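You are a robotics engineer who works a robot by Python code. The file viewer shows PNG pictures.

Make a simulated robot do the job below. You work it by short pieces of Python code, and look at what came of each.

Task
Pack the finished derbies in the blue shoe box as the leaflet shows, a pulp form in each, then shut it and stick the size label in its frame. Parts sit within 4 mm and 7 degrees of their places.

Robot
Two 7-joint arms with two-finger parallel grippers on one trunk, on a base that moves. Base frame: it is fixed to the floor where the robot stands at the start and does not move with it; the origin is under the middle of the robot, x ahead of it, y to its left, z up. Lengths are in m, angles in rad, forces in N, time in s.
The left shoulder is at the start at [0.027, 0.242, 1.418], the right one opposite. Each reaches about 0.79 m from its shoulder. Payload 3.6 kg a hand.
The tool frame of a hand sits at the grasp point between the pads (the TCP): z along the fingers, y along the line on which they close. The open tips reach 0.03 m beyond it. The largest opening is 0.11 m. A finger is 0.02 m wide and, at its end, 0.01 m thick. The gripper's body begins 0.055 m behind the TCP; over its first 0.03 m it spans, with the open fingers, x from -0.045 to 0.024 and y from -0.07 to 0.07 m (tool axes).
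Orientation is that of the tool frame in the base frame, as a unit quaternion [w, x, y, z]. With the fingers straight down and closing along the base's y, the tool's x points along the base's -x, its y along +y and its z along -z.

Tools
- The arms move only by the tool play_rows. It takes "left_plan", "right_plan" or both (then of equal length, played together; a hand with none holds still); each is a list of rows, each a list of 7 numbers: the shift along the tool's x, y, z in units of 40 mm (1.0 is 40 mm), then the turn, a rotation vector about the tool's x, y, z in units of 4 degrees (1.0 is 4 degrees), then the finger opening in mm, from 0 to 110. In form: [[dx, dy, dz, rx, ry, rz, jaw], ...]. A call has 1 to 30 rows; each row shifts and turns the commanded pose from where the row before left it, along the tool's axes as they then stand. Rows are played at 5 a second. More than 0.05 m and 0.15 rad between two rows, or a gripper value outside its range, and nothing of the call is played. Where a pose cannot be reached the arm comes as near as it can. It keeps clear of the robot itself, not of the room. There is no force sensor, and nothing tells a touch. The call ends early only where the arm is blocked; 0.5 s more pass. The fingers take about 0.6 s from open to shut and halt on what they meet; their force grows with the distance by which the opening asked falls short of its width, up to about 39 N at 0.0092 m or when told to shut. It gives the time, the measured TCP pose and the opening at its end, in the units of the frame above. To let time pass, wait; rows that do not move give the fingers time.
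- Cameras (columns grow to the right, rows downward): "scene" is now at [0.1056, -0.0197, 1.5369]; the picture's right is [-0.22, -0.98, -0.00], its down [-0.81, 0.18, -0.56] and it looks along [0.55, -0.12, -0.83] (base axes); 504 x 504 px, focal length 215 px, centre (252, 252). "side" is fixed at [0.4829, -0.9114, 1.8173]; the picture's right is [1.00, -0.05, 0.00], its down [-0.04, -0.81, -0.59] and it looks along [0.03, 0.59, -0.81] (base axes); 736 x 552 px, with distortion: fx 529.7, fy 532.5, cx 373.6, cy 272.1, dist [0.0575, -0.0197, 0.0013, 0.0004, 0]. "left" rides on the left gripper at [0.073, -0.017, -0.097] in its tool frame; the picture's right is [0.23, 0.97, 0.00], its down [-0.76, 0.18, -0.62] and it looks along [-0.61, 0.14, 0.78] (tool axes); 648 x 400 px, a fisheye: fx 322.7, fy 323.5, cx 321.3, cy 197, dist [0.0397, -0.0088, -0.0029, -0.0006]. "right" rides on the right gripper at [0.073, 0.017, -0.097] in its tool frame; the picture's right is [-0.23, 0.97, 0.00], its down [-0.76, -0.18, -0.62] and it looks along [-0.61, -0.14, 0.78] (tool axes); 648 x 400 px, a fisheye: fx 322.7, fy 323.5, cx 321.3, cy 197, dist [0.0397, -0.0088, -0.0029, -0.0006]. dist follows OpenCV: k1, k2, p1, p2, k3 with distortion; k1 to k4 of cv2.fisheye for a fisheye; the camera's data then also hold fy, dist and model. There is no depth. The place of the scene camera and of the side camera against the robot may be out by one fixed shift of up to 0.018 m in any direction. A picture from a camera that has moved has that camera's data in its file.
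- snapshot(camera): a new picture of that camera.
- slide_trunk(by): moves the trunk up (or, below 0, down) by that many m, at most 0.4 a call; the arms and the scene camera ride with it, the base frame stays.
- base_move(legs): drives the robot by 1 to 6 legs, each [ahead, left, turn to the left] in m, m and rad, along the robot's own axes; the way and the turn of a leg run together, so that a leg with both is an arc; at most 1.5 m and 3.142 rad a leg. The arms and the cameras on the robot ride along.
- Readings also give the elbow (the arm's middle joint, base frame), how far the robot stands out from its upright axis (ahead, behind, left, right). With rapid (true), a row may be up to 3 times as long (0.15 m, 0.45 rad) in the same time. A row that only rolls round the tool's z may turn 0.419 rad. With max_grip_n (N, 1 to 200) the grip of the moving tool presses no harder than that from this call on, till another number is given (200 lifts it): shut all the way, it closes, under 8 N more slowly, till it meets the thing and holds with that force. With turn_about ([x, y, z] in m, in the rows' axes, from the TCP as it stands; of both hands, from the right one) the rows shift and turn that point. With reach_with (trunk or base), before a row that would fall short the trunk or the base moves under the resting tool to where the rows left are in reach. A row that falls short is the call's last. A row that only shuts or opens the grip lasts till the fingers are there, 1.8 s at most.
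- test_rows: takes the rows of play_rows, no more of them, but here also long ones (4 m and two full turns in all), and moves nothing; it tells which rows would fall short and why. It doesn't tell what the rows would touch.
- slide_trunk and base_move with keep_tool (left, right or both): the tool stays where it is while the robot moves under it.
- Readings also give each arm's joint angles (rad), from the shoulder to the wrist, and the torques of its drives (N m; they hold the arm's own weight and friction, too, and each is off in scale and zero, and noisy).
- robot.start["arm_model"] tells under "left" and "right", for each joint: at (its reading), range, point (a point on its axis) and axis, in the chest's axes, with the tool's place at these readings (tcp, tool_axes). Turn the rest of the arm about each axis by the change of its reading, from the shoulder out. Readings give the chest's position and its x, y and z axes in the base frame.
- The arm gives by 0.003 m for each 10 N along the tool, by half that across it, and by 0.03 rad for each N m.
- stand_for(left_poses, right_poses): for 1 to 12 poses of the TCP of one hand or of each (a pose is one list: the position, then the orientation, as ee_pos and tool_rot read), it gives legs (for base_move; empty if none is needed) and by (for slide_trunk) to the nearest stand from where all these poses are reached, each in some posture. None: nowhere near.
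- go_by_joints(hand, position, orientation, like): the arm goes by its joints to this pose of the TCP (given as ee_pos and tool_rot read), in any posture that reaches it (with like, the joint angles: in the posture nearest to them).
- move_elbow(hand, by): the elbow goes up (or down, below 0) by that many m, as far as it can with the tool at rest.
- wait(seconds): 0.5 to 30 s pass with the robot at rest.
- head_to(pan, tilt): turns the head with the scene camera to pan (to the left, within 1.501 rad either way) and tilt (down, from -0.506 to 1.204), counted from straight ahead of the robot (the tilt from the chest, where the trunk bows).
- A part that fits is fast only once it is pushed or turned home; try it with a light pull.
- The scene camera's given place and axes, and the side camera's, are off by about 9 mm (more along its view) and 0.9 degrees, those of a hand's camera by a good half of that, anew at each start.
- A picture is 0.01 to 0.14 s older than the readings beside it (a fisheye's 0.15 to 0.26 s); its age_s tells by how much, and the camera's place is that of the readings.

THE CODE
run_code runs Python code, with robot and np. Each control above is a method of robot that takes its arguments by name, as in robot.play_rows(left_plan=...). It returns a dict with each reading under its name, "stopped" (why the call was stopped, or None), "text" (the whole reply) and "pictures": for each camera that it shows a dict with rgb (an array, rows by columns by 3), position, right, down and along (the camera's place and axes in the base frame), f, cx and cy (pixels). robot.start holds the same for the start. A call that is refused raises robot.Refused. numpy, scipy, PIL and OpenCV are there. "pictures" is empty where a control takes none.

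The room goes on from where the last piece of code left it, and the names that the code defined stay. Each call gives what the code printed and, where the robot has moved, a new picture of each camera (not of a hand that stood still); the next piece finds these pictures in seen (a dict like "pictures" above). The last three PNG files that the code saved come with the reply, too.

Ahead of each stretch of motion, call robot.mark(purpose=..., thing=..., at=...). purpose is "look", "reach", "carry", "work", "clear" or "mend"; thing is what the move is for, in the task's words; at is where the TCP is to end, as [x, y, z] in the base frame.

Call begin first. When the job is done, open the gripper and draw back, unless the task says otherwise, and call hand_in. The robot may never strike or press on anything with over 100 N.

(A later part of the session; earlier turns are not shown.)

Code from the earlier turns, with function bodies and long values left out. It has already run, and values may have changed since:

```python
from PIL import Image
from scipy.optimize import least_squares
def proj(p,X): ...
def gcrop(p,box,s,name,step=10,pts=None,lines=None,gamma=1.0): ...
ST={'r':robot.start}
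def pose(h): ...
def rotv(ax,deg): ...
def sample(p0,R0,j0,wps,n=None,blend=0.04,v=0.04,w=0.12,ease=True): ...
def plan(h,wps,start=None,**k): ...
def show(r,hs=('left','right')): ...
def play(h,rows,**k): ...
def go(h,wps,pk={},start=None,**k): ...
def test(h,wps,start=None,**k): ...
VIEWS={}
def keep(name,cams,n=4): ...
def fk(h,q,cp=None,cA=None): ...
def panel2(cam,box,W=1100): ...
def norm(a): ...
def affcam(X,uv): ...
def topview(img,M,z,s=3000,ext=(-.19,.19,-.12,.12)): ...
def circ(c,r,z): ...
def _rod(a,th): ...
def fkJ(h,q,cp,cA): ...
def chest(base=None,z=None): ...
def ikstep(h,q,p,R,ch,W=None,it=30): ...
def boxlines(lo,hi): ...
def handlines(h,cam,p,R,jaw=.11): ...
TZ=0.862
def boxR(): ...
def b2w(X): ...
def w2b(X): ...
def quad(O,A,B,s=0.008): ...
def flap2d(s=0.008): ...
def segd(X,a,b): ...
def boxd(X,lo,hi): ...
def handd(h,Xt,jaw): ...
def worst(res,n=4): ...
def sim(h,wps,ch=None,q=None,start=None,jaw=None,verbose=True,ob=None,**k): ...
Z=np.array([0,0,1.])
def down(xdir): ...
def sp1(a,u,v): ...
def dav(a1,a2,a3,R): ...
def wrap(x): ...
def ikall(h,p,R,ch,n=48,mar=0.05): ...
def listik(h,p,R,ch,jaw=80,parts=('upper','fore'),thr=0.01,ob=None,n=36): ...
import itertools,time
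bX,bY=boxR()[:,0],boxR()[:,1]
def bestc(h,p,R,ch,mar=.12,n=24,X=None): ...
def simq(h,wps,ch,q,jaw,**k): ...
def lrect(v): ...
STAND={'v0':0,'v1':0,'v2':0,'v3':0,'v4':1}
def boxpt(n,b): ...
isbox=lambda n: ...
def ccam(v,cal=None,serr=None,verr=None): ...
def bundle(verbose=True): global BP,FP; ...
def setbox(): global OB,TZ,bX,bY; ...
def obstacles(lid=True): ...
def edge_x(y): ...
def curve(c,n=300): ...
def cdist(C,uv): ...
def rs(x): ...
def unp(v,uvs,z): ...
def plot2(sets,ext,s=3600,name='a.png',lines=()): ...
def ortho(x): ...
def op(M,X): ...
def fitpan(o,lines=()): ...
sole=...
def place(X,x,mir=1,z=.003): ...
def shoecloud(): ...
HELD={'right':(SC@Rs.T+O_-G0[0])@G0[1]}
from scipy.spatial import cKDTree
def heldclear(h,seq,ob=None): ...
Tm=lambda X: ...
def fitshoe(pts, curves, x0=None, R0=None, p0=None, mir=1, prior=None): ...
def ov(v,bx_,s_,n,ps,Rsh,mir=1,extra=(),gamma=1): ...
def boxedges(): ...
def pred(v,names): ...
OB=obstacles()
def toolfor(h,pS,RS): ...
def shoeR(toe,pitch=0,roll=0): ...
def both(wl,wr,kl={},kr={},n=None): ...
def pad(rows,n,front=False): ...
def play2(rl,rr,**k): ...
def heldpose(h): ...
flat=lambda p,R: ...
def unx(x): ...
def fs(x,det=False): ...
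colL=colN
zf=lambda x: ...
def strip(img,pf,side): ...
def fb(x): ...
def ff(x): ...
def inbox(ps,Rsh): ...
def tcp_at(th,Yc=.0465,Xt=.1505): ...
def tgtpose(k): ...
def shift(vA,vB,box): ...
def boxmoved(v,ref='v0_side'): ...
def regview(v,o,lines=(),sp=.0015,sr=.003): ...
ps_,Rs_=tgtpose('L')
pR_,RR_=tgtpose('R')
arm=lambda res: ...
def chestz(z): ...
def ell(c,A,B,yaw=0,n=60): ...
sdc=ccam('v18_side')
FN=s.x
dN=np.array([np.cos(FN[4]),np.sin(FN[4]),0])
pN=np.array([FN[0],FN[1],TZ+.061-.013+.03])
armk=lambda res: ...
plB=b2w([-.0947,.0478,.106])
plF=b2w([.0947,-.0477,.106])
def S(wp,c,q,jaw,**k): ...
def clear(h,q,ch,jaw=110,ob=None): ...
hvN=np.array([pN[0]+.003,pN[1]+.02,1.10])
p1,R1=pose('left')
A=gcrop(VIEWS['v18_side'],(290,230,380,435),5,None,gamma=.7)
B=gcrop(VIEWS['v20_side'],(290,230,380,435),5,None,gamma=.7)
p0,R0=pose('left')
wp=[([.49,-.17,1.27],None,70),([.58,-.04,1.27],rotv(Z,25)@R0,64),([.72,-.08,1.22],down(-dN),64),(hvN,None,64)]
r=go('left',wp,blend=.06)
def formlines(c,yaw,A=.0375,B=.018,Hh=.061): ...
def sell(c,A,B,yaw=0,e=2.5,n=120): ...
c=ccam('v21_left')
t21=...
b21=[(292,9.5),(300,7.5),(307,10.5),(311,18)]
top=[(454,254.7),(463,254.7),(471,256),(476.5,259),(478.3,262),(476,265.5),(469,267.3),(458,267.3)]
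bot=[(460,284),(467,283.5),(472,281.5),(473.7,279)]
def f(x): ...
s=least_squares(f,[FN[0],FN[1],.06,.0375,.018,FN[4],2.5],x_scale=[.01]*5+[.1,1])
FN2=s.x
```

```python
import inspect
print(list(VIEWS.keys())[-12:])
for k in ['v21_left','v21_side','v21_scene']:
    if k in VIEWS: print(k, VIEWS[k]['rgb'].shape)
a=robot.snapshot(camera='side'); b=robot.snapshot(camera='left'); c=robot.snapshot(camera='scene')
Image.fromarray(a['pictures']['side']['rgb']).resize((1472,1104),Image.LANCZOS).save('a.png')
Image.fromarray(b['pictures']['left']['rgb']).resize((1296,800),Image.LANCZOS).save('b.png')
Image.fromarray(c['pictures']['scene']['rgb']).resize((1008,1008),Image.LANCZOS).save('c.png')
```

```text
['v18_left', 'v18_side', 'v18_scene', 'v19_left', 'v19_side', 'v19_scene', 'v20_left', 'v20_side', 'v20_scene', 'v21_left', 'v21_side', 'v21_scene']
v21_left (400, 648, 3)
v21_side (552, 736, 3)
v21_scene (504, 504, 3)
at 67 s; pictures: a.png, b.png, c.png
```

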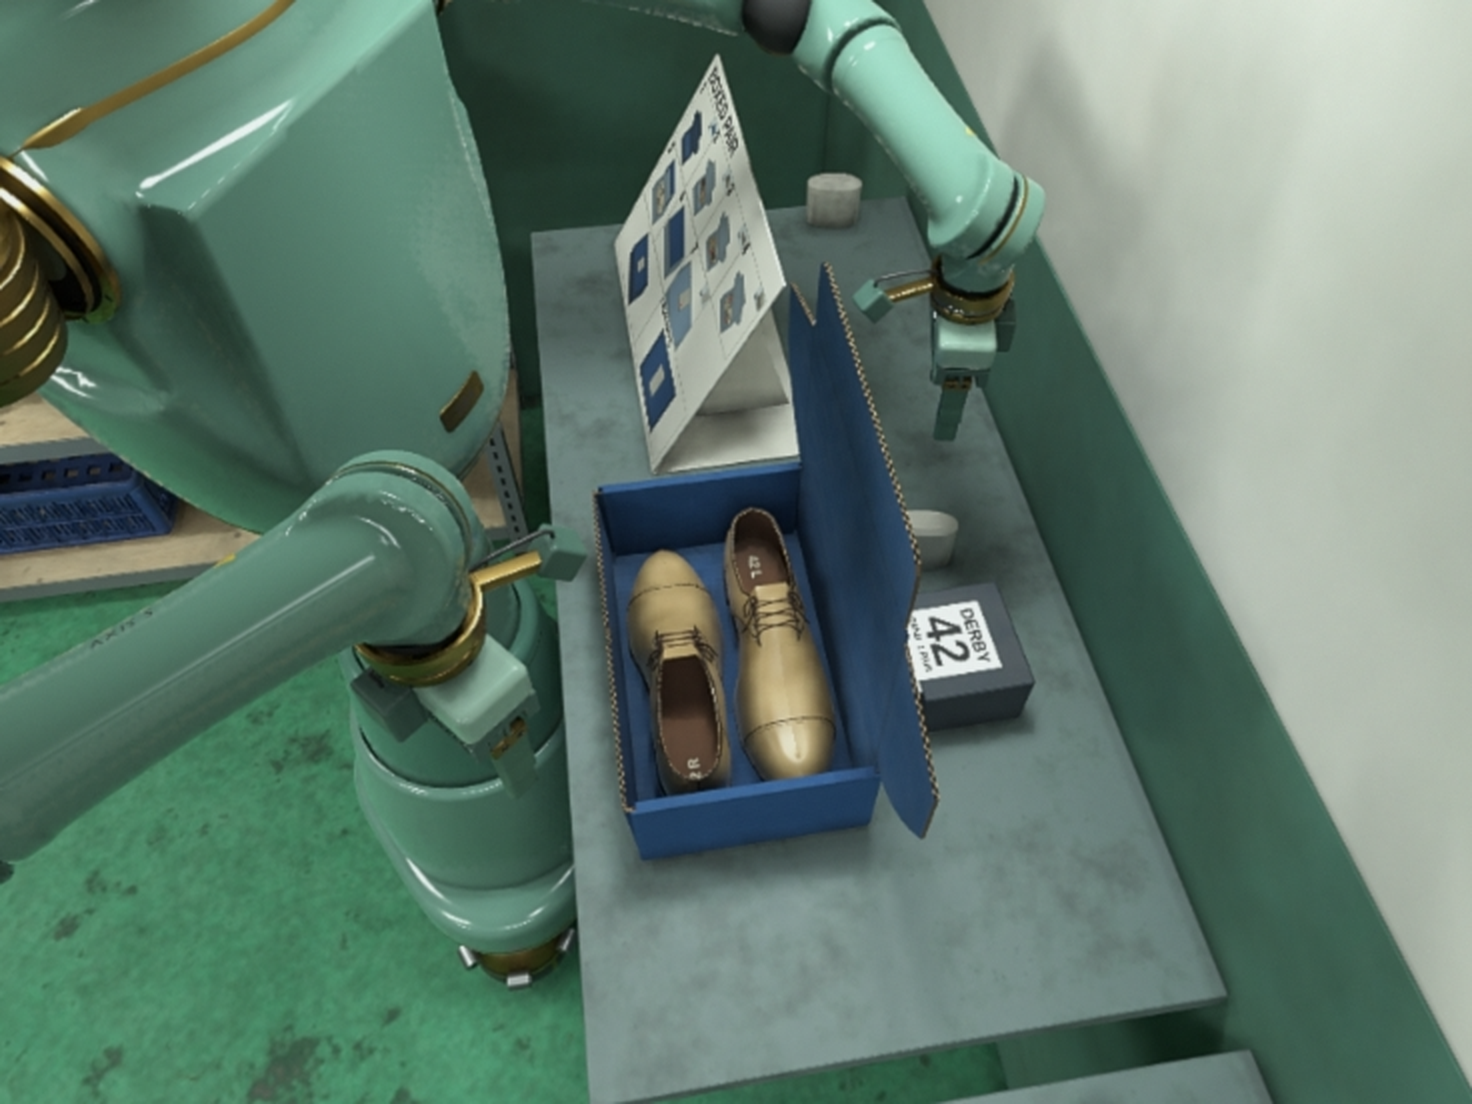

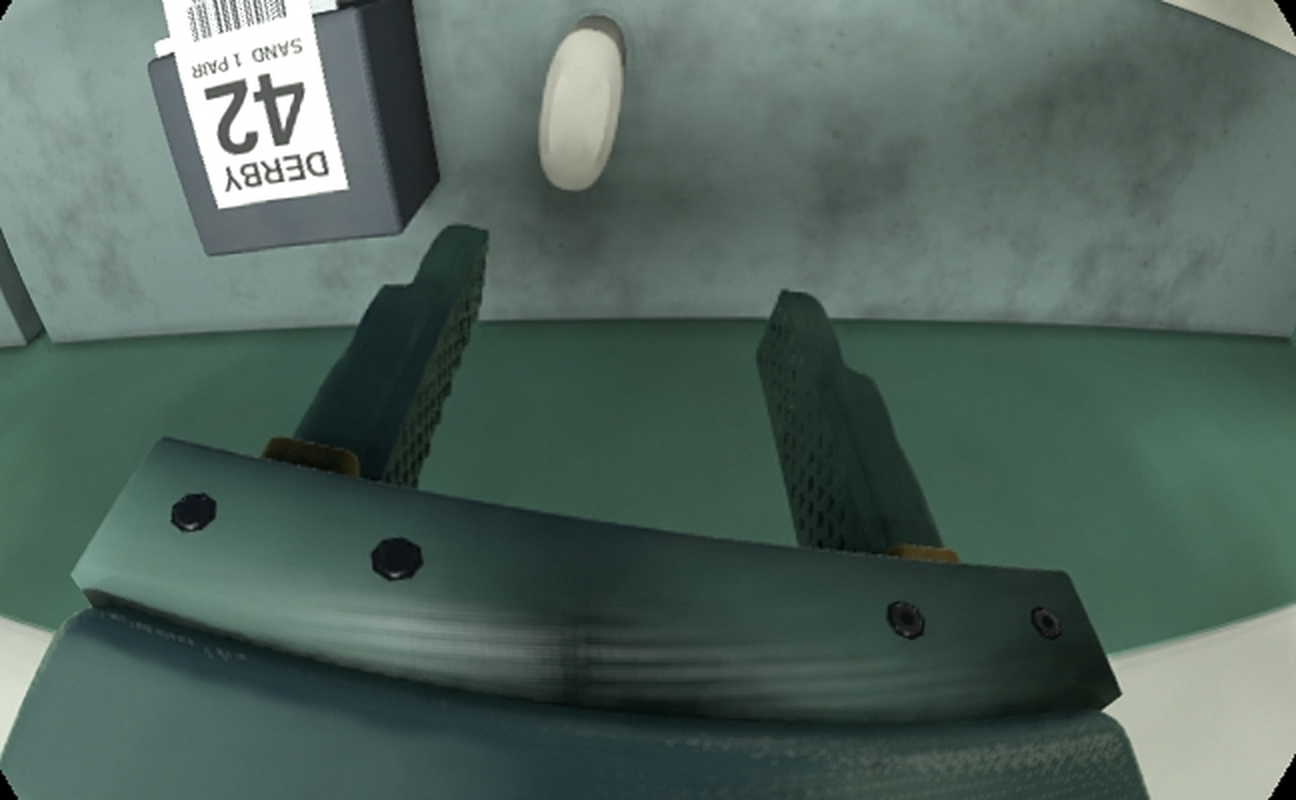

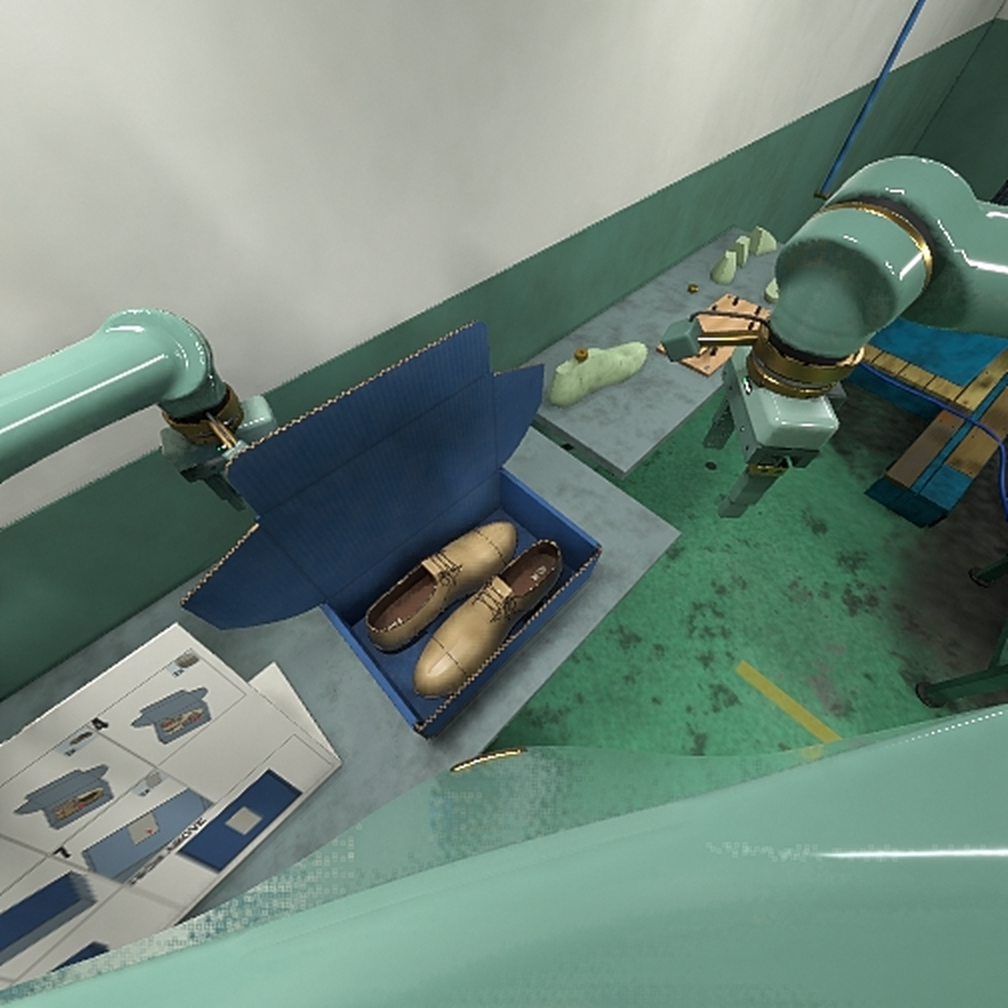

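```python
print(ST['r']['text'])
dN=np.array([np.cos(FN2[5]),np.sin(FN2[5]),0]); pN=np.array([FN2[0],FN2[1],TZ+0.065-0.013+0.03])
print(dN,pN)
ch=chestz(1.371)
p,R=pose('left')
q,e,m=ikstep('left',np.array(ST['r']['left_joints']) if 'left_joints' in ST['r'] else None,p-[0,0,0.05],R,ch) if False else (None,None,None)
print([k for k in ST['r'].keys()])
```

```text
t: 67.0
left_ee_pos: [0.7182, -0.2144, 1.1018]
left_tool_rot: [0.003, 0.06, 0.998, 0.001]
left_opening: 0.0653
left_joint angles: [1.264, 0.599, -1.457, 1.326, 1.85, -1.724, 1.567]
left_joint torques: [18.17, 0.98, 6.86, 0.8, 0.07, -0.04, -0.02]
left_elbow: [0.5739, 0.0325, 1.3369]
right_ee_pos: [0.3333, -0.6005, 1.2145]
right_tool_rot: [0.0, 0.919, 0.394, 0.0]
right_opening: 0.0784
right_joint angles: [1.339, 1.194, -1.347, 2.271, -2.302, 1.986, -0.829]
right_joint torques: [8.66, 2.18, 6.06, 0.99, 0.01, -0.1, 0.03]
right_elbow: [0.0846, -0.7461, 1.3899]
left joints allow a turn about the tool's z of: [4.538, -1.396]
trunk travel left (down, up): [-0.536, 0.227]
robot x, y, heading: [0.153, -0.2067, -0.431]
stands out: [0.573, 0.281, 0.463, 0.588]
chest position: [0.156, -0.2076, 1.4213]
chest axes: [[0.9092, -0.4159, -0.0185], [0.4159, 0.9094, 0.0001], [0.0168, -0.0078, 0.9998]]
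head pan, tilt: [-0.22, 0.976]
[ 0.9978 -0.0657  0.    ] [ 0.7171 -0.2378  0.9333]
['stopped', 'text', 't', 'left_ee_pos', 'left_tool_rot', 'left_opening', 'left_joint angles', 'left_joint torques', 'left_elbow', 'right_ee_pos', 'right_tool_rot', 'right_opening', 'right_joint angles', 'right_joint torques', 'right_elbow', 'trunk travel left (down, up)', 'robot x, y, heading', 'stands out', 'chest position', 'chest axes', 'head pan, tilt', 'pictures', 'arm_model', "left joints allow a turn about the tool's z of", 'stopped in row 7 (left hand)', 'stopped (left hand)', "right joints allow a turn about the tool's z of"]
at 67 s; pictures: none, as the robot has not moved
```

```python
ch=chestz(1.371)
p,R=pose('left'); qL=np.array(ST['r']['left_joint angles'])
RN=down(-dN)
wp=[(pN+[0,0,0.05],RN,52),(pN,RN,52)]
o=sim('left',wp,ch=ch,q=qL,start=(p-[0,0,0.05],R),jaw=60)
print(type(o), o if not hasattr(o,'__len__') else len(o))
print(plF, w2b(plF), w2b(plB))
```

```text
5 rows err 0.0000 lim 0.82 dq 0.10 q [ 1.09  0.42 -1.46  1.    1.64 -1.47  1.41] elbow [ 0.56  -0.018  1.227] [('cam-lid', 0.02, 3), ('fore-lid', 0.03, 4), ('fore-leaf', 0.048, 4), ('fing-table', 0.052, 4), ('fing-label', 0.052, 4)]
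<class 'tuple'> 4
[ 0.4646 -0.4754  0.9573] [ 0.0947 -0.0477  0.106 ] [-0.0947  0.0478  0.106 ]
at 67 s; pictures: none, as the robot has not moved
```

```python
robot.mark(purpose='reach',thing='pulp form',at=[float(x) for x in pN])
r=robot.slide_trunk(by=-0.05); show(r)
r=go('left',[(pN+[0,0,0.035],RN,56)])
```

```text
t 68.2 stopped: None base [0.153, -0.2067, -0.431] chest [0.1608, -0.2107, 1.3749]
left [0.7207, -0.2153, 1.0514] [0.002, 0.06, 0.998, 0.001] open 0.0653 elbow [0.5745, 0.0304, 1.2782] q [1.222, 0.595, -1.377, 1.33, 1.819, -1.775, 1.58] tq [17.26, 1.95, 7.15, 1.5, -0.05, 0.07, -0.09]
right [0.3327, -0.6005, 1.1657] [0.001, 0.919, 0.394, 0.0] open 0.0784 elbow [0.0832, -0.7488, 1.3391] q [1.295, 1.199, -1.293, 2.288, -2.327, 2.004, -0.831] tq [8.15, 1.83, 5.85, 0.88, 0.0, -0.19, 0.07]
t 69.4 stopped: None base [0.153, -0.2067, -0.431] chest [0.1614, -0.2105, 1.3754]
left [0.7167, -0.2385, 0.9682] [0.001, 0.034, 0.999, 0.001] open 0.0563 elbow [0.5602, -0.0087, 1.2345] q [1.098, 0.447, -1.382, 1.094, 1.653, -1.59, 1.485] tq [17.33, 1.63, 6.0, 1.73, -0.06, 0.08, -0.02]
at 69 s; pictures: scene, right, left, side
```

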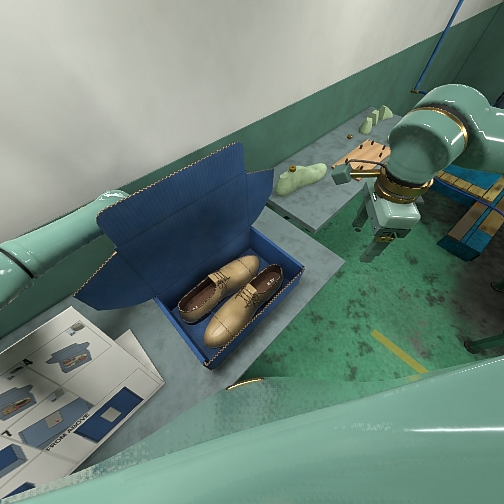

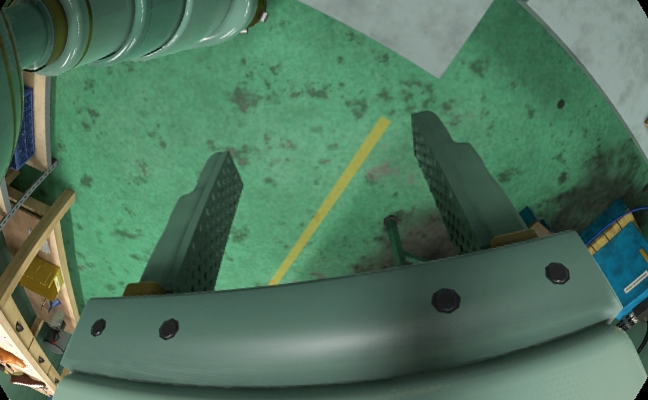

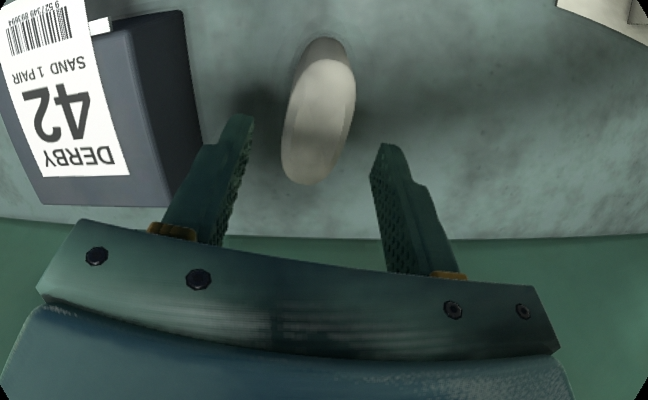

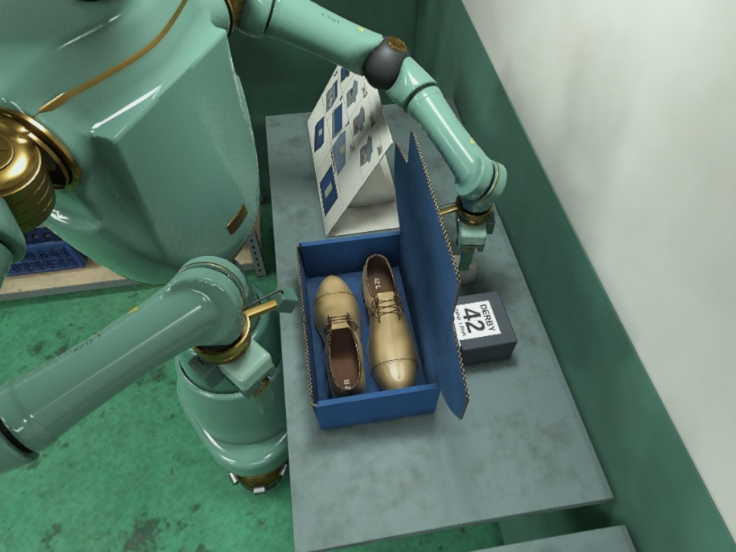

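```python
STAND['v22']=2; keep('v22',['left','side'])
c=ccam('v22_left')
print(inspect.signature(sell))
def sel(c0,yaw,A,B,z,n=2.4,N=60):
    t=np.linspace(0,2*np.pi,N)
    x=A*np.sign(np.cos(t))*np.abs(np.cos(t))**(2/n); y=B*np.sign(np.sin(t))*np.abs(np.sin(t))**(2/n)
    return np.c_[c0[0]+x*np.cos(yaw)-y*np.sin(yaw), c0[1]+x*np.sin(yaw)+y*np.cos(yaw), np.full(N,z)]
L=[sel(FN2[:2],FN2[5],FN2[3],FN2[4],TZ+0.065),sel(FN2[:2],FN2[5],FN2[3],FN2[4],TZ)]
gcrop(c,(250,20,400,200),6,'a.png',lines=L)
gcrop(c,(250,20,400,200),6,'b.png')
gcrop(c,(0,0,220,220),5,'c.png')
```

```text
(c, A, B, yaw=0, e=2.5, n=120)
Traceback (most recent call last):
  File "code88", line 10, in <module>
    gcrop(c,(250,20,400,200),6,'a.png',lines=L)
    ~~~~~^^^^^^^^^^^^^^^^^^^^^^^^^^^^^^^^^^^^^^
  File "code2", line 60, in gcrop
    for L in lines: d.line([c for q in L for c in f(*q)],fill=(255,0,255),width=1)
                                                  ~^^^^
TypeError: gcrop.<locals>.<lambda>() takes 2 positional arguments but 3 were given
at 69 s; pictures: none, as the robot has not moved
```

```python
def P2(c,L): return [np.array([proj(c,x) for x in l]) for l in L]
gcrop(c,(250,20,400,200),6,'a.png',lines=P2(c,L))
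gcrop(c,(250,20,400,200),6,'b.png',step=1000)
gcrop(c,(0,0,220,220),5,'c.png')
```

```text
Traceback (most recent call last):
  File "code89", line 3, in <module>
    gcrop(c,(250,20,400,200),6,'a.png',lines=P2(c,L))
    ~~~~~^^^^^^^^^^^^^^^^^^^^^^^^^^^^^^^^^^^^^^^^^^^^
  File "code2", line 60, in gcrop
    for L in lines: d.line([c for q in L for c in f(*q)],fill=(255,0,255),width=1)
                                                  ~^^^^
TypeError: gcrop.<locals>.<lambda>() missing 1 required positional argument: 'v'
at 69 s; pictures: none, as the robot has not moved
```

```python
print(np.shape(proj(c,L[0][0])), np.shape(proj(c,L[0])))
def P2(c,L): return [np.asarray(proj(c,np.array(l))).reshape(-1,2) for l in L]
gcrop(c,(250,20,400,200),6,'a.png',lines=P2(c,L))
gcrop(c,(250,20,400,200),6,'b.png',step=1000)
gcrop(c,(0,0,220,220),5,'c.png')
```

```text
(1, 2) (60, 2)
at 69 s; pictures: a.png, b.png, c.png
```

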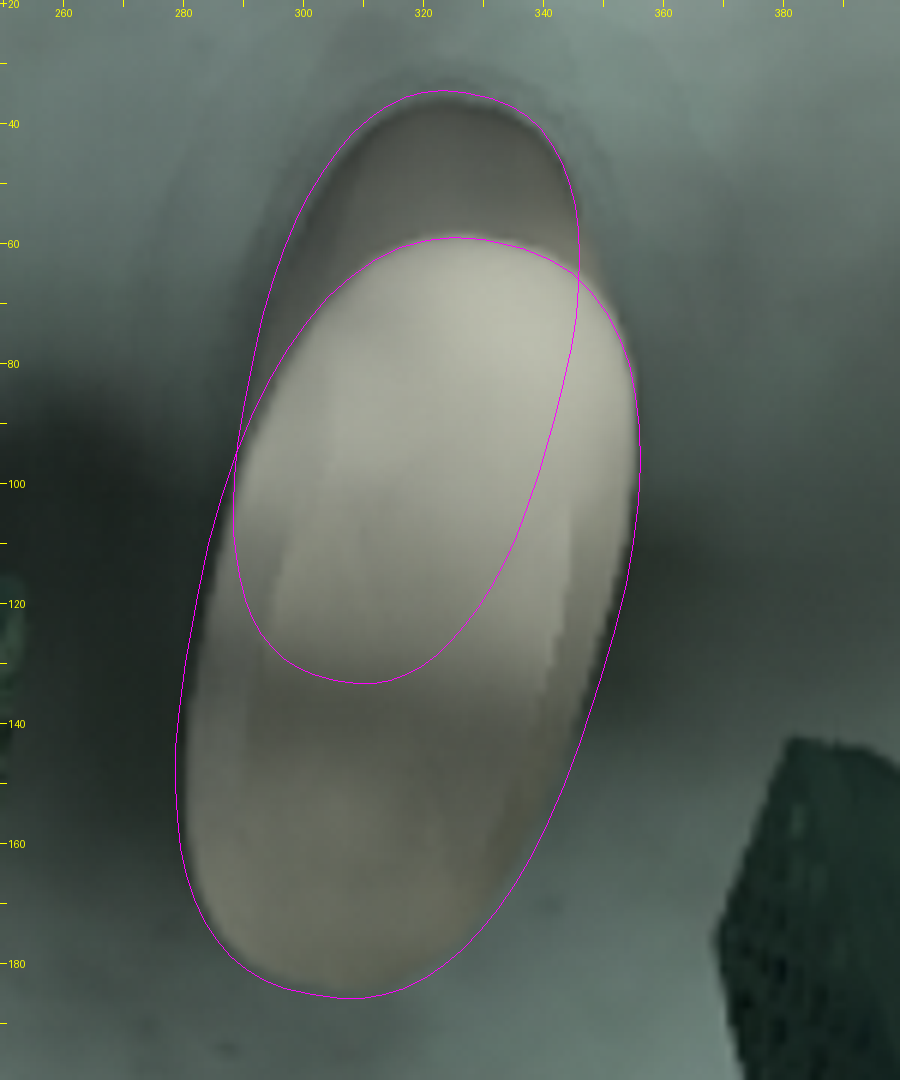

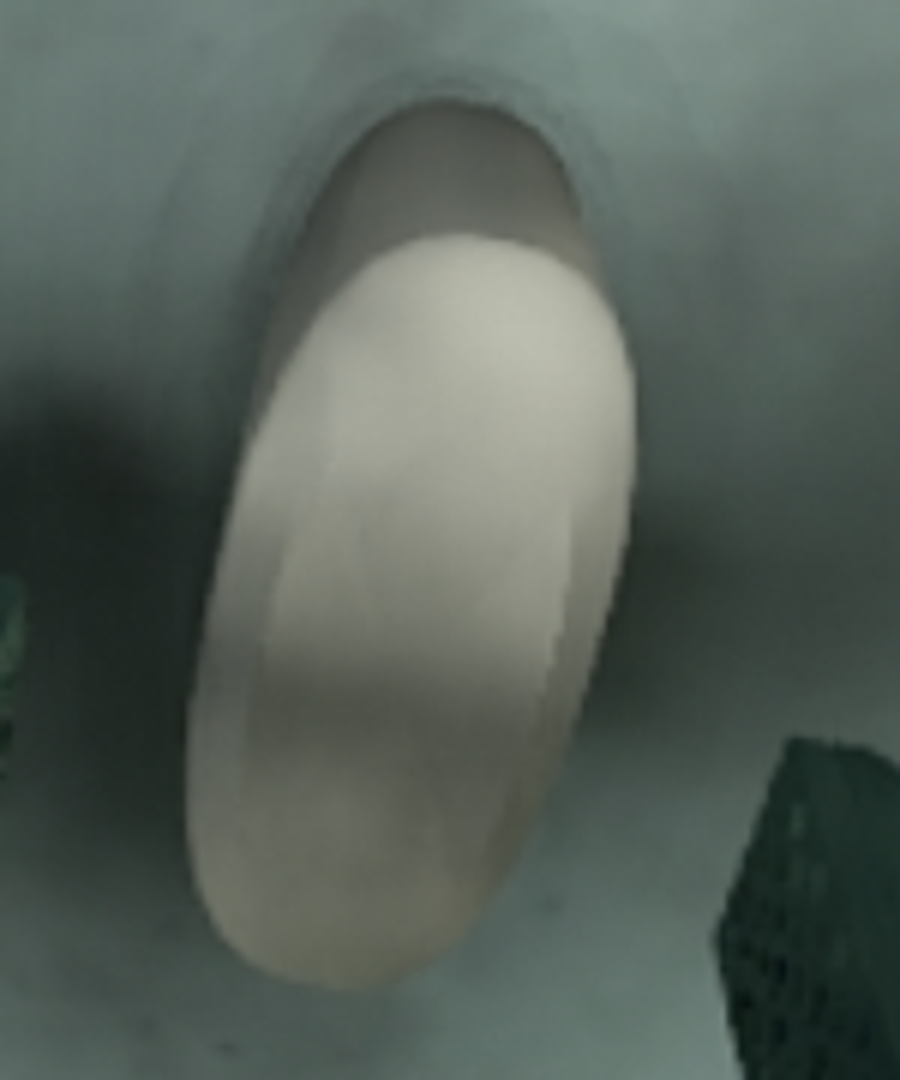

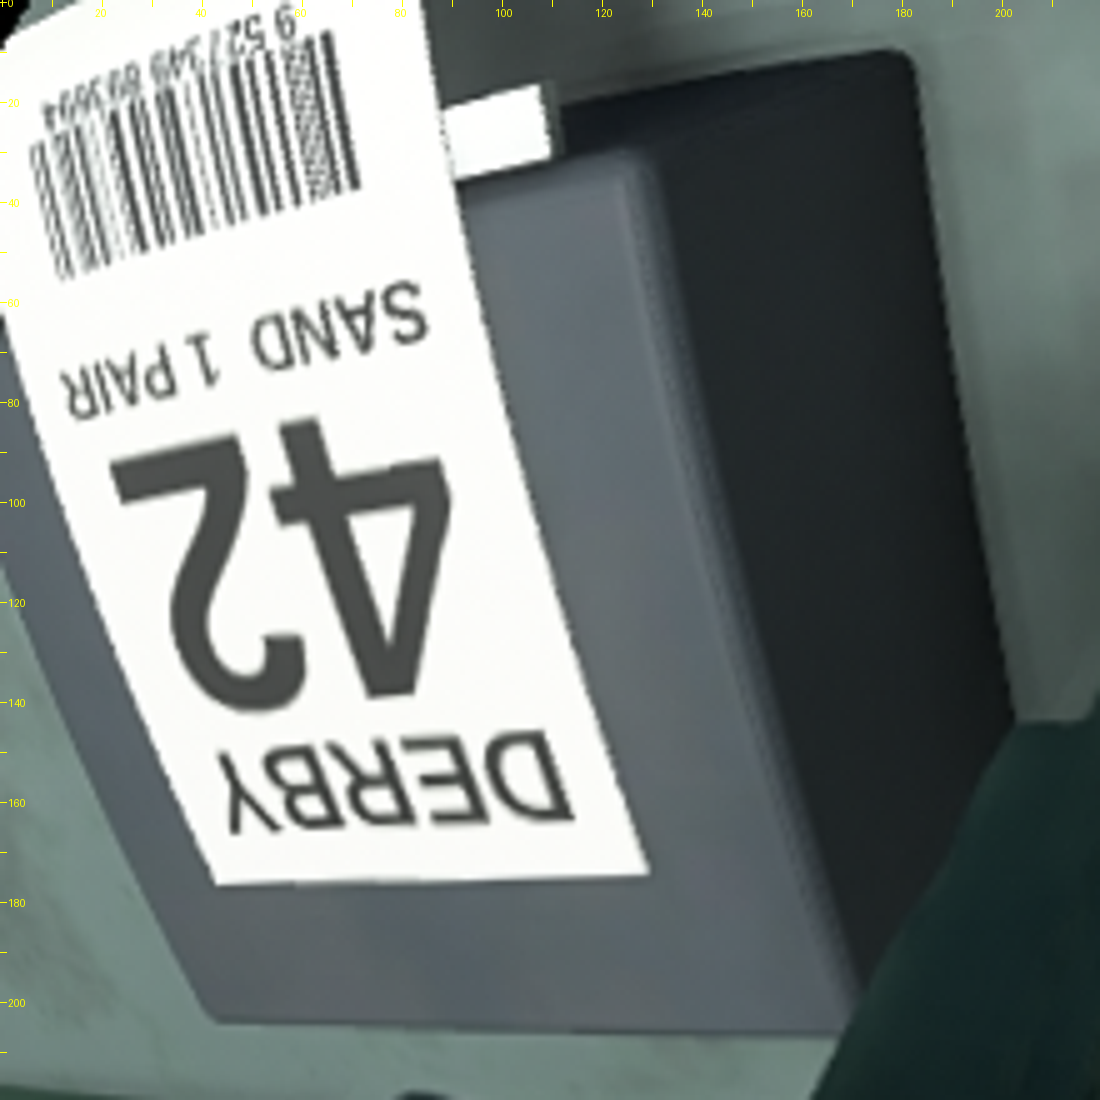

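```python
pN=np.array([FN2[0],FN2[1],TZ+0.064-0.0135+0.03])
robot.mark(purpose='reach',thing='pulp form',at=[float(x) for x in pN])
rows=plan('left',[(pN,RN,46)])
print(len(rows))
rows=[list(x) for x in rows]+[[0,0,0,0,0,0,0]]
r=play('left',rows,max_grip_n=15)
```

```text
3
t 71.5 stopped: None base [0.153, -0.2067, -0.431] chest [0.1611, -0.2104, 1.3754]
left [0.7153, -0.2395, 0.9289] [-0.003, 0.031, 1.0, 0.002] open 0.0302 elbow [0.5491, -0.0239, 1.2211] q [1.045, 0.382, -1.377, 0.953, 1.595, -1.499, 1.389] tq [17.81, 0.82, 5.36, 1.46, 0.0, 0.04, -0.08]
at 72 s; pictures: scene, left, side
```

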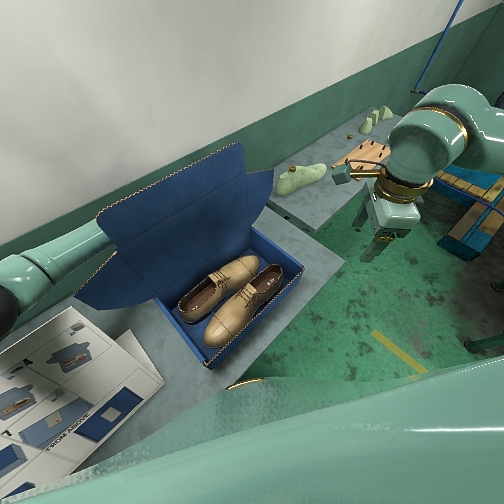

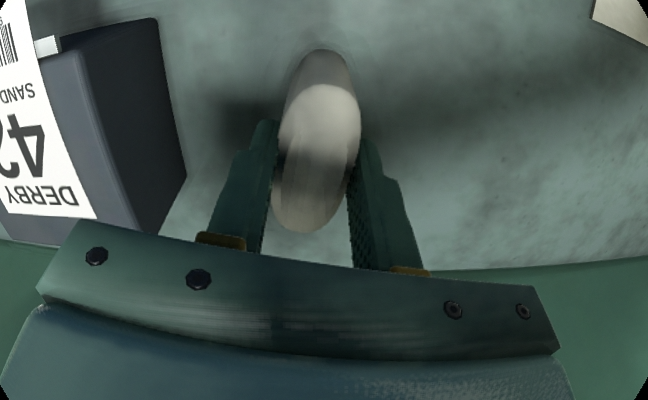

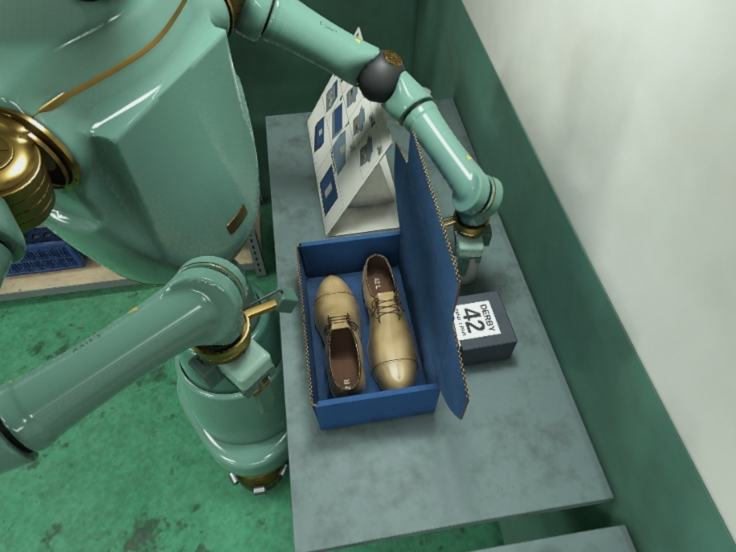

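```python
STAND['v23']=2; keep('v23',['left','side'])
c=ccam('v23_left')
L=[sel(FN2[:2],FN2[5],FN2[3]-0.0005,FN2[4]-0.001,TZ+0.064),sel(FN2[:2],FN2[5],FN2[3]-0.0005,FN2[4]-0.001,TZ)]
gcrop(c,(240,30,410,250),5,'a.png',lines=P2(c,L))
p,R=pose('left'); print(p,R)
Rb=down(-bX)
wp=[(p+[0,0,0.10],RN,0),(np.array([0.722,-0.16,1.14]),RN,0),(np.array([0.70,-0.07,1.22]),rotv(Z,-10)@RN,0),(np.array([0.60,-0.04,1.25]),rotv(Z,-30)@RN,0),(np.array([0.50,-0.16,1.22]),Rb,0),(plF+[0,0,0.16],Rb,0),(plF+[0,0,0.075],Rb,0)]
print(Rb[:,0], RN[:,0])
ch=chest()
o=sim('left',wp,ch=ch,q=np.array(ST['r']['left_joint angles']),jaw=32,blend=0.06)
```

```text
[ 0.7153 -0.2395  0.9289] [[-0.9981  0.062  -0.0059]
 [ 0.0619  0.9981  0.0042]
 [ 0.0061  0.0038 -1.    ]]
[-0.1128  0.9936  0.    ] [-0.9978  0.0657  0.    ]
30 rows err 0.0001 lim 0.14 dq 0.18 q [ 1.06 -0.19 -1.36  1.16  1.61 -1.98  0.9 ] elbow [ 0.48  -0.186  1.225] [('fore-lid', 0.014, 24), ('upper-lid', 0.015, 25), ('cam-lid', 0.019, 1), ('body-lid', 0.035, 18), ('fore-leaf', 0.051, 0)]
at 72 s; pictures: a.png
```

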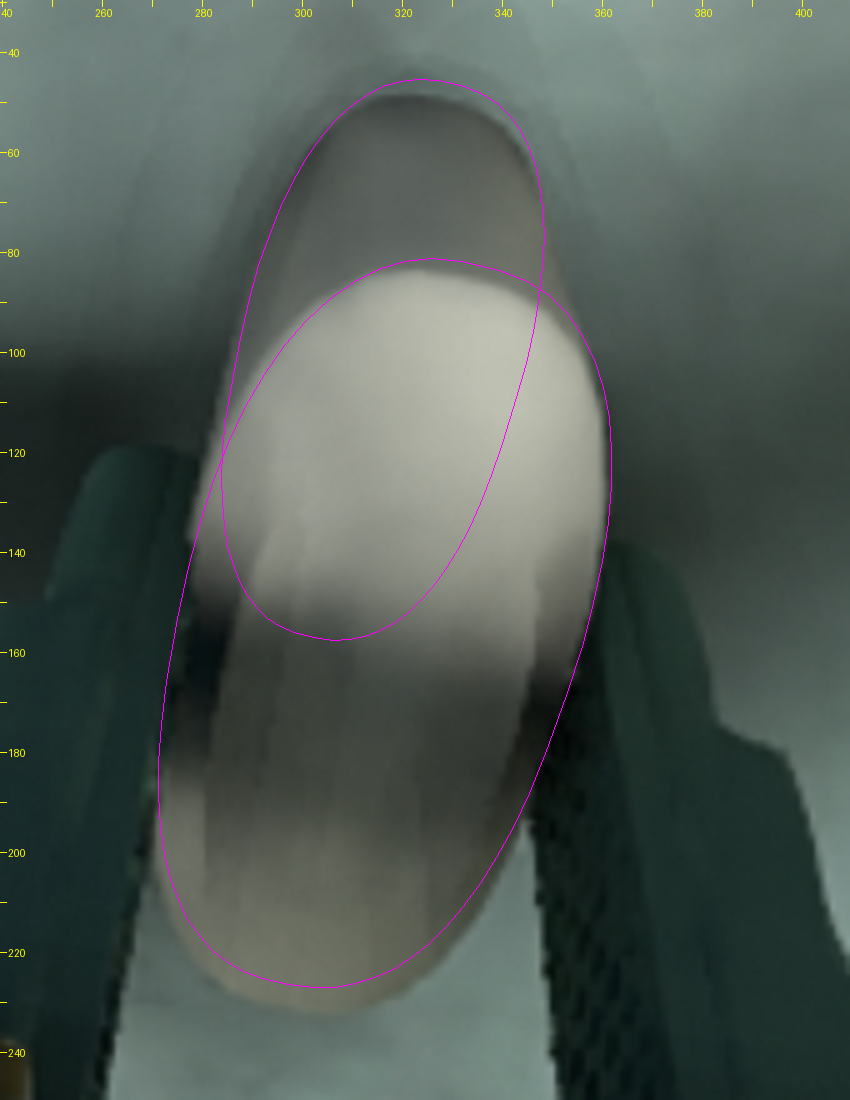

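```python
qL=np.array(ST['r']['left_joint angles'])
p,R=pose('left')
def mk(v1,v2,v3,yaw2=-30,Rend=Rb):
    return [(p+[0.005,0,0.10],RN,0),(np.array([0.722,-0.16,1.14]),RN,0),(np.array(v1),rotv(Z,-10)@RN,0),(np.array(v2),rotv(Z,yaw2)@RN,0),(np.array(v3),Rend,0),(plF+[0,0,0.14],Rend,0),(plF+[0,0,0.0],Rend,0)]
for v1,v2,v3 in [([0.70,-0.07,1.22],[0.60,-0.04,1.25],[0.50,-0.16,1.22]),([0.70,-0.07,1.22],[0.58,-0.04,1.25],[0.46,-0.18,1.2]),([0.70,-0.07,1.22],[0.58,-0.06,1.24],[0.44,-0.22,1.16])]:
  for dz in [0,0.05,0.1]:
    wp=mk(v1,v2,v3)
    wp2=wp if dz==0 else wp
    print(v3,dz,end=' ')
    if dz==0: o=sim('left',wp,ch=chest(),q=qL,jaw=32,blend=0.06,n=34)
    else:
        ch2=chestz(1.3754+dz)
        o=sim('left',wp,ch=ch2,q=qL,start=(p+[0,0,dz],R),jaw=32,blend=0.06,n=34)
```

```text
[0.5, -0.16, 1.22] 0 34 rows err 0.0000 lim 0.14 dq 0.16 q [ 0.94 -0.24 -1.39  0.95  1.4  -1.76  0.69] elbow [ 0.452 -0.191  1.198] [('fore-lid', 0.008, 26), ('fing-shoeR', 0.017, 33), ('upper-lid', 0.019, 27), ('cam-lid', 0.02, 0), ('body-lid', 0.032, 20)]
[0.5, -0.16, 1.22] 0.05 34 rows err 0.0000 lim 0.08 dq 0.17 q [ 0.89 -0.32 -1.45  0.7   1.32 -1.54  0.51] elbow [ 0.426 -0.205  1.244] [('fing-shoeR', 0.017, 33), ('cam-lid', 0.021, 0), ('fore-lid', 0.024, 26), ('body-lid', 0.035, 19), ('upper-lid', 0.036, 27)]
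[0.5, -0.16, 1.22] 0.1 34 rows err 0.0968 lim 0.00 dq 0.33 q [ 0.88 -0.4  -1.46  0.03  1.34 -1.12 -0.05] elbow [ 0.407 -0.22   1.297] [('fing-shoeL', -0.006, 33), ('body-lid', -0.006, 33), ('fing-shoeR', -0.001, 32), ('wrist-lid', 0.0, 33), ('fore-lid', 0.014, 33)]
[0.46, -0.18, 1.2] 0 34 rows err 0.0000 lim 0.05 dq 0.17 q [ 0.94 -0.24 -1.38  0.95  1.39 -1.76  0.69] elbow [ 0.452 -0.191  1.197] [('fore-lid', 0.01, 26), ('fing-shoeR', 0.017, 33), ('upper-lid', 0.018, 27), ('cam-lid', 0.02, 0), ('fing-box', 0.041, 32)]
[0.46, -0.18, 1.2] 0.05 34 rows err 0.0000 lim 0.06 dq 0.18 q [ 0.89 -0.32 -1.44  0.7   1.31 -1.54  0.5 ] elbow [ 0.426 -0.205  1.243] [('fing-shoeR', 0.017, 33), ('cam-lid', 0.021, 0), ('fore-lid', 0.026, 26), ('upper-lid', 0.036, 27), ('fing-box', 0.041, 32)]
[0.46, -0.18, 1.2] 0.1 34 rows err 0.0973 lim 0.00 dq 0.33 q [ 0.88 -0.4  -1.45  0.03  1.33 -1.12 -0.05] elbow [ 0.407 -0.221  1.297] [('body-lid', -0.006, 33), ('fing-shoeL', -0.006, 33), ('wrist-lid', -0.0, 33), ('fing-shoeR', 0.0, 32), ('fore-lid', 0.014, 33)]
[0.44, -0.22, 1.16] 0 34 rows err 0.0000 lim 0.09 dq 0.17 q [ 0.94 -0.24 -1.38  0.95  1.4  -1.76  0.69] elbow [ 0.452 -0.191  1.197] [('fore-lid', 0.011, 26), ('fing-shoeR', 0.017, 33), ('upper-lid', 0.018, 27), ('cam-lid', 0.02, 0), ('fing-box', 0.041, 32)]
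[0.44, -0.22, 1.16] 0.05 34 rows err 0.0000 lim 0.08 dq 0.18 q [ 0.89 -0.32 -1.44  0.7   1.32 -1.54  0.51] elbow [ 0.426 -0.205  1.244] [('fing-shoeR', 0.017, 33), ('cam-lid', 0.02, 0), ('fore-lid', 0.025, 25), ('upper-lid', 0.036, 27), ('fing-box', 0.041, 32)]
[0.44, -0.22, 1.16] 0.1 34 rows err 0.0970 lim 0.00 dq 0.31 q [ 0.88 -0.4  -1.45  0.03  1.34 -1.12 -0.05] elbow [ 0.407 -0.22   1.297] [('body-lid', -0.006, 33), ('fing-shoeL', -0.006, 33), ('wrist-lid', -0.0, 33), ('fing-shoeR', 0.006, 32), ('fore-lid', 0.014, 33)]
at 72 s; pictures: none, as the robot has not moved
```

```python
o=sim('left',mk([0.70,-0.07,1.22],[0.58,-0.06,1.24],[0.44,-0.22,1.16]),ch=chest(),q=qL,jaw=32,blend=0.06,n=34)
print([type(x) for x in o],[np.shape(x) if not isinstance(x,(dict,list)) else len(x) for x in o])
print(o[3] if not hasattr(o[3],'__len__') or len(o[3])<8 else o[3][:2])
print(OB.keys() if isinstance(OB,dict) else type(OB))
print(HELD)
```

```text
34 rows err 0.0000 lim 0.09 dq 0.17 q [ 0.94 -0.24 -1.38  0.95  1.4  -1.76  0.69] elbow [ 0.452 -0.191  1.197] [('fore-lid', 0.011, 26), ('fing-shoeR', 0.017, 33), ('upper-lid', 0.018, 27), ('cam-lid', 0.02, 0), ('fing-box', 0.041, 32)]
[<class 'numpy.ndarray'>, <class 'numpy.float64'>, <class 'numpy.float64'>, <class 'dict'>] [(7,), (), (), 63]
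Traceback (most recent call last):
  File "code94", line 4, in <module>
    print(o[3] if not hasattr(o[3],'__len__') or len(o[3])<8 else o[3][:2])
                                                                  ~~~~^^^^
KeyError: slice(None, 2, None)
at 72 s; pictures: none, as the robot has not moved
```

```python
print(list(o[3].items())[:70])
print(type(OB), OB.keys() if isinstance(OB,dict) else len(OB))
for k,v in OB.items(): print(k, type(v), np.shape(v) if not isinstance(v,(tuple,list)) else [np.shape(x) for x in v])
print({k:(type(v), np.shape(v)) for k,v in HELD.items()})
s=sample(p,R,0,wp,n=10); print(len(s), s[0])
```

```text
[('upper-lid', (np.float64(0.018357990377066008), 27)), ('fore-lid', (np.float64(0.011131612377391818), 26)), ('wrist-lid', (np.float64(0.06613166276911578), 0)), ('fing-lid', (np.float64(0.05475727368965339), 16)), ('body-lid', (np.float64(0.04856706576864446), 17)), ('cam-lid', (np.float64(0.020023253088312317), 0)), ('flange-lid', (np.float64(0.07802547020498968), 18)), ('upper-box', (np.float64(0.1730514093209591), 33)), ('fore-box', (np.float64(0.1481631403289813), 33)), ('wrist-box', (np.float64(0.13416314032898133), 33)), ('fing-box', (np.float64(0.041135568608627), 32)), ('body-box', (np.float64(0.04765049462733254), 33)), ('cam-box', (np.float64(0.08082651481955604), 0)), ('flange-box', (np.float64(0.08446791621468469), 33)), ('upper-leaf', (np.float64(0.05509965509006316), 0)), ('fore-leaf', (np.float64(0.049667376437202884), 0)), ('wrist-leaf', (np.float64(0.15575200439658463), 0)), ('fing-leaf', (np.float64(0.07964520606745079), 15)), ('body-leaf', (np.float64(0.14118919052632353), 18)), ('cam-leaf', (np.float64(0.1447896320605559), 5)), ('flange-leaf', (np.float64(0.16896090620475224), 0)), ('upper-wall', (np.float64(0.19026211056146608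), 20)), ('fore-wall', (np.float64(0.09537912205773359), 6)), ('wrist-wall', (np.float64(0.0813791220577336), 6)), ('fing-wall', (np.float64(0.12344484410396296), 6)), ('body-wall', (np.float64(0.08909116393133495), 6)), ('cam-wall', (np.float64(0.15056827443829404), 6)), ('flange-wall', (np.float64(0.10137983106726131), 6)), ('upper-post', (np.float64(0.3618854481685571), 13)), ('fore-post', (np.float64(0.4078650993252915), 13)), ('wrist-post', (np.float64(0.6083734561273814), 14)), ('fing-post', (np.float64(0.6516746469600219), 14)), ('body-post', (np.float64(0.6356495385762827), 14)), ('cam-post', (np.float64(0.5680974297304286), 14)), ('flange-post', (np.float64(0.6283277311764485), 14)), ('upper-table', (np.float64(0.2863885537040746), 33)), ('fore-table', (np.float64(0.2437408419419958), 0)), ('wrist-table', (np.float64(0.2297408419419958), 0)), ('fing-table', (np.float64(0.06663455868624146), 0)), ('body-table', (np.float64(0.15149445430895617), 0)), ('cam-table', (np.float64(0.18517256491646633), 0)), ('flange-table', (np.float64(0.17471904069603159), 0)), ('upper-shoeL', (np.float64(0.21473590895586853), 33)), ('fore-shoeL', (np.float64(0.16878956174578114), 33)), ('wrist-shoeL', (np.float64(0.18400275750563164), 33)), ('fing-shoeL', (np.float64(0.060247619414883304), 33)), ('body-shoeL', (np.float64(0.10147977774071121), 33)), ('cam-shoeL', (np.float64(0.12617755052478333), 0)), ('flange-shoeL', (np.float64(0.14386911005060662), 33)), ('upper-shoeR', (np.float64(0.25480090018628215), 33)), ('fore-shoeR', (np.float64(0.15196106846284319), 33)), ('wrist-shoeR', (np.float64(0.1424191035306451), 33)), ('fing-shoeR', (np.float64(0.016762189868642422), 33)), ('body-shoeR', (np.float64(0.06515166292368937), 33)), ('cam-shoeR', (np.float64(0.08916378528689163), 33)), ('flange-shoeR',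 (np.float64(0.09342669080503505), 33)), ('upper-label', (np.float64(0.3244182637176015), 33)), ('fore-label', (np.float64(0.21071867077284256), 0)), ('wrist-label', (np.float64(0.19671867077284255), 0)), ('fing-label', (np.float64(0.06608196689721421), 0)), ('body-label', (np.float64(0.10673326506538097), 0)), ('cam-label', (np.float64(0.15713664407741257), 0)), ('flange-label', (np.float64(0.1482135967295691), 0))]
<class 'dict'> dict_keys(['lid', 'box', 'leaf', 'wall', 'post', 'table', 'shoeL', 'shoeR', 'label'])
lid <class 'numpy.ndarray'> (2204, 3)
box <class 'numpy.ndarray'> (3264, 3)
leaf <class 'numpy.ndarray'> (1887, 3)
wall <class 'numpy.ndarray'> (1300, 3)
post <class 'numpy.ndarray'> (616, 3)
table <class 'numpy.ndarray'> (2888, 3)
shoeL <class 'numpy.ndarray'> (117, 3)
shoeR <class 'numpy.ndarray'> (117, 3)
label <class 'numpy.ndarray'> (192, 3)
{'right': (<class 'numpy.ndarray'>, (117, 3)), 'left': (<class 'numpy.ndarray'>, (117, 3))}
10 (array([ 0.7186, -0.2393,  0.995 ]), array([[-0.9979,  0.0644, -0.002 ],
       [ 0.0644,  0.9979,  0.0014],
       [ 0.0021,  0.0013, -1.    ]]), np.float64(0.0))
at 72 s; pictures: none, as the robot has not moved
```

```python
fc=np.array([0.7184,-0.2382])
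cloud=np.vstack([sel(fc,FN2[5],0.036,0.0165,TZ+z,N=16) for z in (0.0,0.02,0.04,0.064)])
HELD['left']=(cloud-p)@R
FORM={'near':dict(c=(np.r_[fc,TZ]-p)@R)}
print(FORM)
HELD.pop('right',None)
ch=chest()
def ev(x,n=30,verbose=False):
    v0=x[0:3];v1=x[3:6];v2=x[6:9];v3=x[9:12]
    wp=[(p+[0.006,0,0.08],RN,0),(v0,rotv(Z,x[12])@RN,0),(v1,rotv(Z,x[13])@RN,0),(v2,rotv(Z,x[14])@RN,0),(v3,Rb,0),(plF+[0,0,0.085],Rb,0)]
    q,e,m,W=sim('left',wp,ch=ch,q=qL,jaw=32,blend=0.06,n=n,verbose=verbose)
    cl=min(v[0] for k,v in W.items() if not(k=='cam-lid' and v[1]<4))
    seq=sample(p,R,0,wp,n=n,blend=0.06)
    pts=np.vstack([s[0]+HELD['left']@s[1].T for s in seq[2:-3]])
    hc=min(cKDTree(OB[k]).query(pts)[0].min() for k in ('lid','box','leaf','label'))
    ln=sum(np.linalg.norm(seq[i+1][0]-seq[i][0]) for i in range(len(seq)-1))
    if verbose: print(cl,hc,m,ln)
    return min(cl,0.035)+min(hc,0.03)+0.2*min(m,0.12)-5*e-0.02*ln, wp
x=np.array([0.715,-0.10,1.18, 0.60,-0.05,1.24, 0.46,-0.18,1.19, 0.44,-0.36,1.10, -5,-30,-70.])
t0=time.time(); print(ev(x,verbose=True)[0], time.time()-t0)
```

```text
{'near': {'c': array([-0.0035,  0.0012,  0.0776])}}
30 rows err 0.0000 lim 0.07 dq 0.18 q [ 1.07 -0.19 -1.34  1.18  1.63 -2.02  0.93] elbow [ 0.482 -0.186  1.227] [('fore-lid', 0.013, 24), ('cam-lid', 0.02, 0), ('upper-lid', 0.032, 26), ('fore-leaf', 0.05, 0), ('upper-leaf', 0.055, 0)]
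0.013339861181611644 0.008532574900976773 0.0698394446954782 0.9206445682044915
0.017315875700778798 0.3994474411010742
at 72 s; pictures: none, as the robot has not moved
```

```python
rng=np.random.default_rng(0)
best=ev(x)[0]; t0=time.time()
sig=np.r_[[0.015]*12,8,8,8]
while time.time()-t0<50:
    xx=x+sig*rng.normal(size=15)*(rng.random(15)<0.4)
    s=ev(xx)[0]
    if s>best: best=s; x=xx
print(best,np.round(x,3)); ev(x,verbose=True);
```

```text
0.06400866564186146 [  0.721  -0.122   1.205   0.612  -0.087   1.308   0.432  -0.231   1.22
   0.438  -0.339   1.038 -19.979 -51.048 -77.662]
30 rows err 0.0000 lim 0.15 dq 0.18 q [ 1.06 -0.19 -1.34  1.18  1.63 -2.03  0.93] elbow [ 0.481 -0.186  1.226] [('cam-lid', 0.02, 0), ('upper-lid', 0.03, 25), ('fore-lid', 0.03, 25), ('upper-leaf', 0.046, 25), ('fore-leaf', 0.05, 0)]
0.030059104079959473 0.03240191188326317 0.14859443049526 0.9943784869931396
at 72 s; pictures: none, as the robot has not moved
```

```python
def formtool(XY,Zb,Rt,cf):
    return b2w(np.array([XY[0],XY[1],Zb]))-Rt@cf
tF=formtool((0.0947,-0.0477),0.025,Rb,FORM['near']['c']); print(tF,w2b(tF))
wp=[(p+[0.006,0,0.08],RN,0),(x[0:3],rotv(Z,x[12])@RN,0),(x[3:6],rotv(Z,x[13])@RN,0),(x[6:9],rotv(Z,x[14])@RN,0),(x[9:12]+[0,0,0.03],Rb,0),(tF+[0,0,0.075],Rb,0)]
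sim('left',wp,ch=ch,q=qL,jaw=32,blend=0.06)
t=test('left',wp,blend=0.06)
```

```text
[ 0.463  -0.4721  0.9539] [ 0.0912 -0.0489  0.1026]
28 rows err 0.0000 lim 0.15 dq 0.20 q [ 1.03 -0.18 -1.34  1.18  1.59 -2.    0.91] elbow [ 0.478 -0.183  1.218] [('cam-lid', 0.02, 0), ('fore-lid', 0.024, 23), ('upper-lid', 0.035, 24), ('fore-leaf', 0.051, 0), ('fing-shoeR', 0.053, 25)]
28 rows: every row is in reach
at 72 s; pictures: scene, side
```

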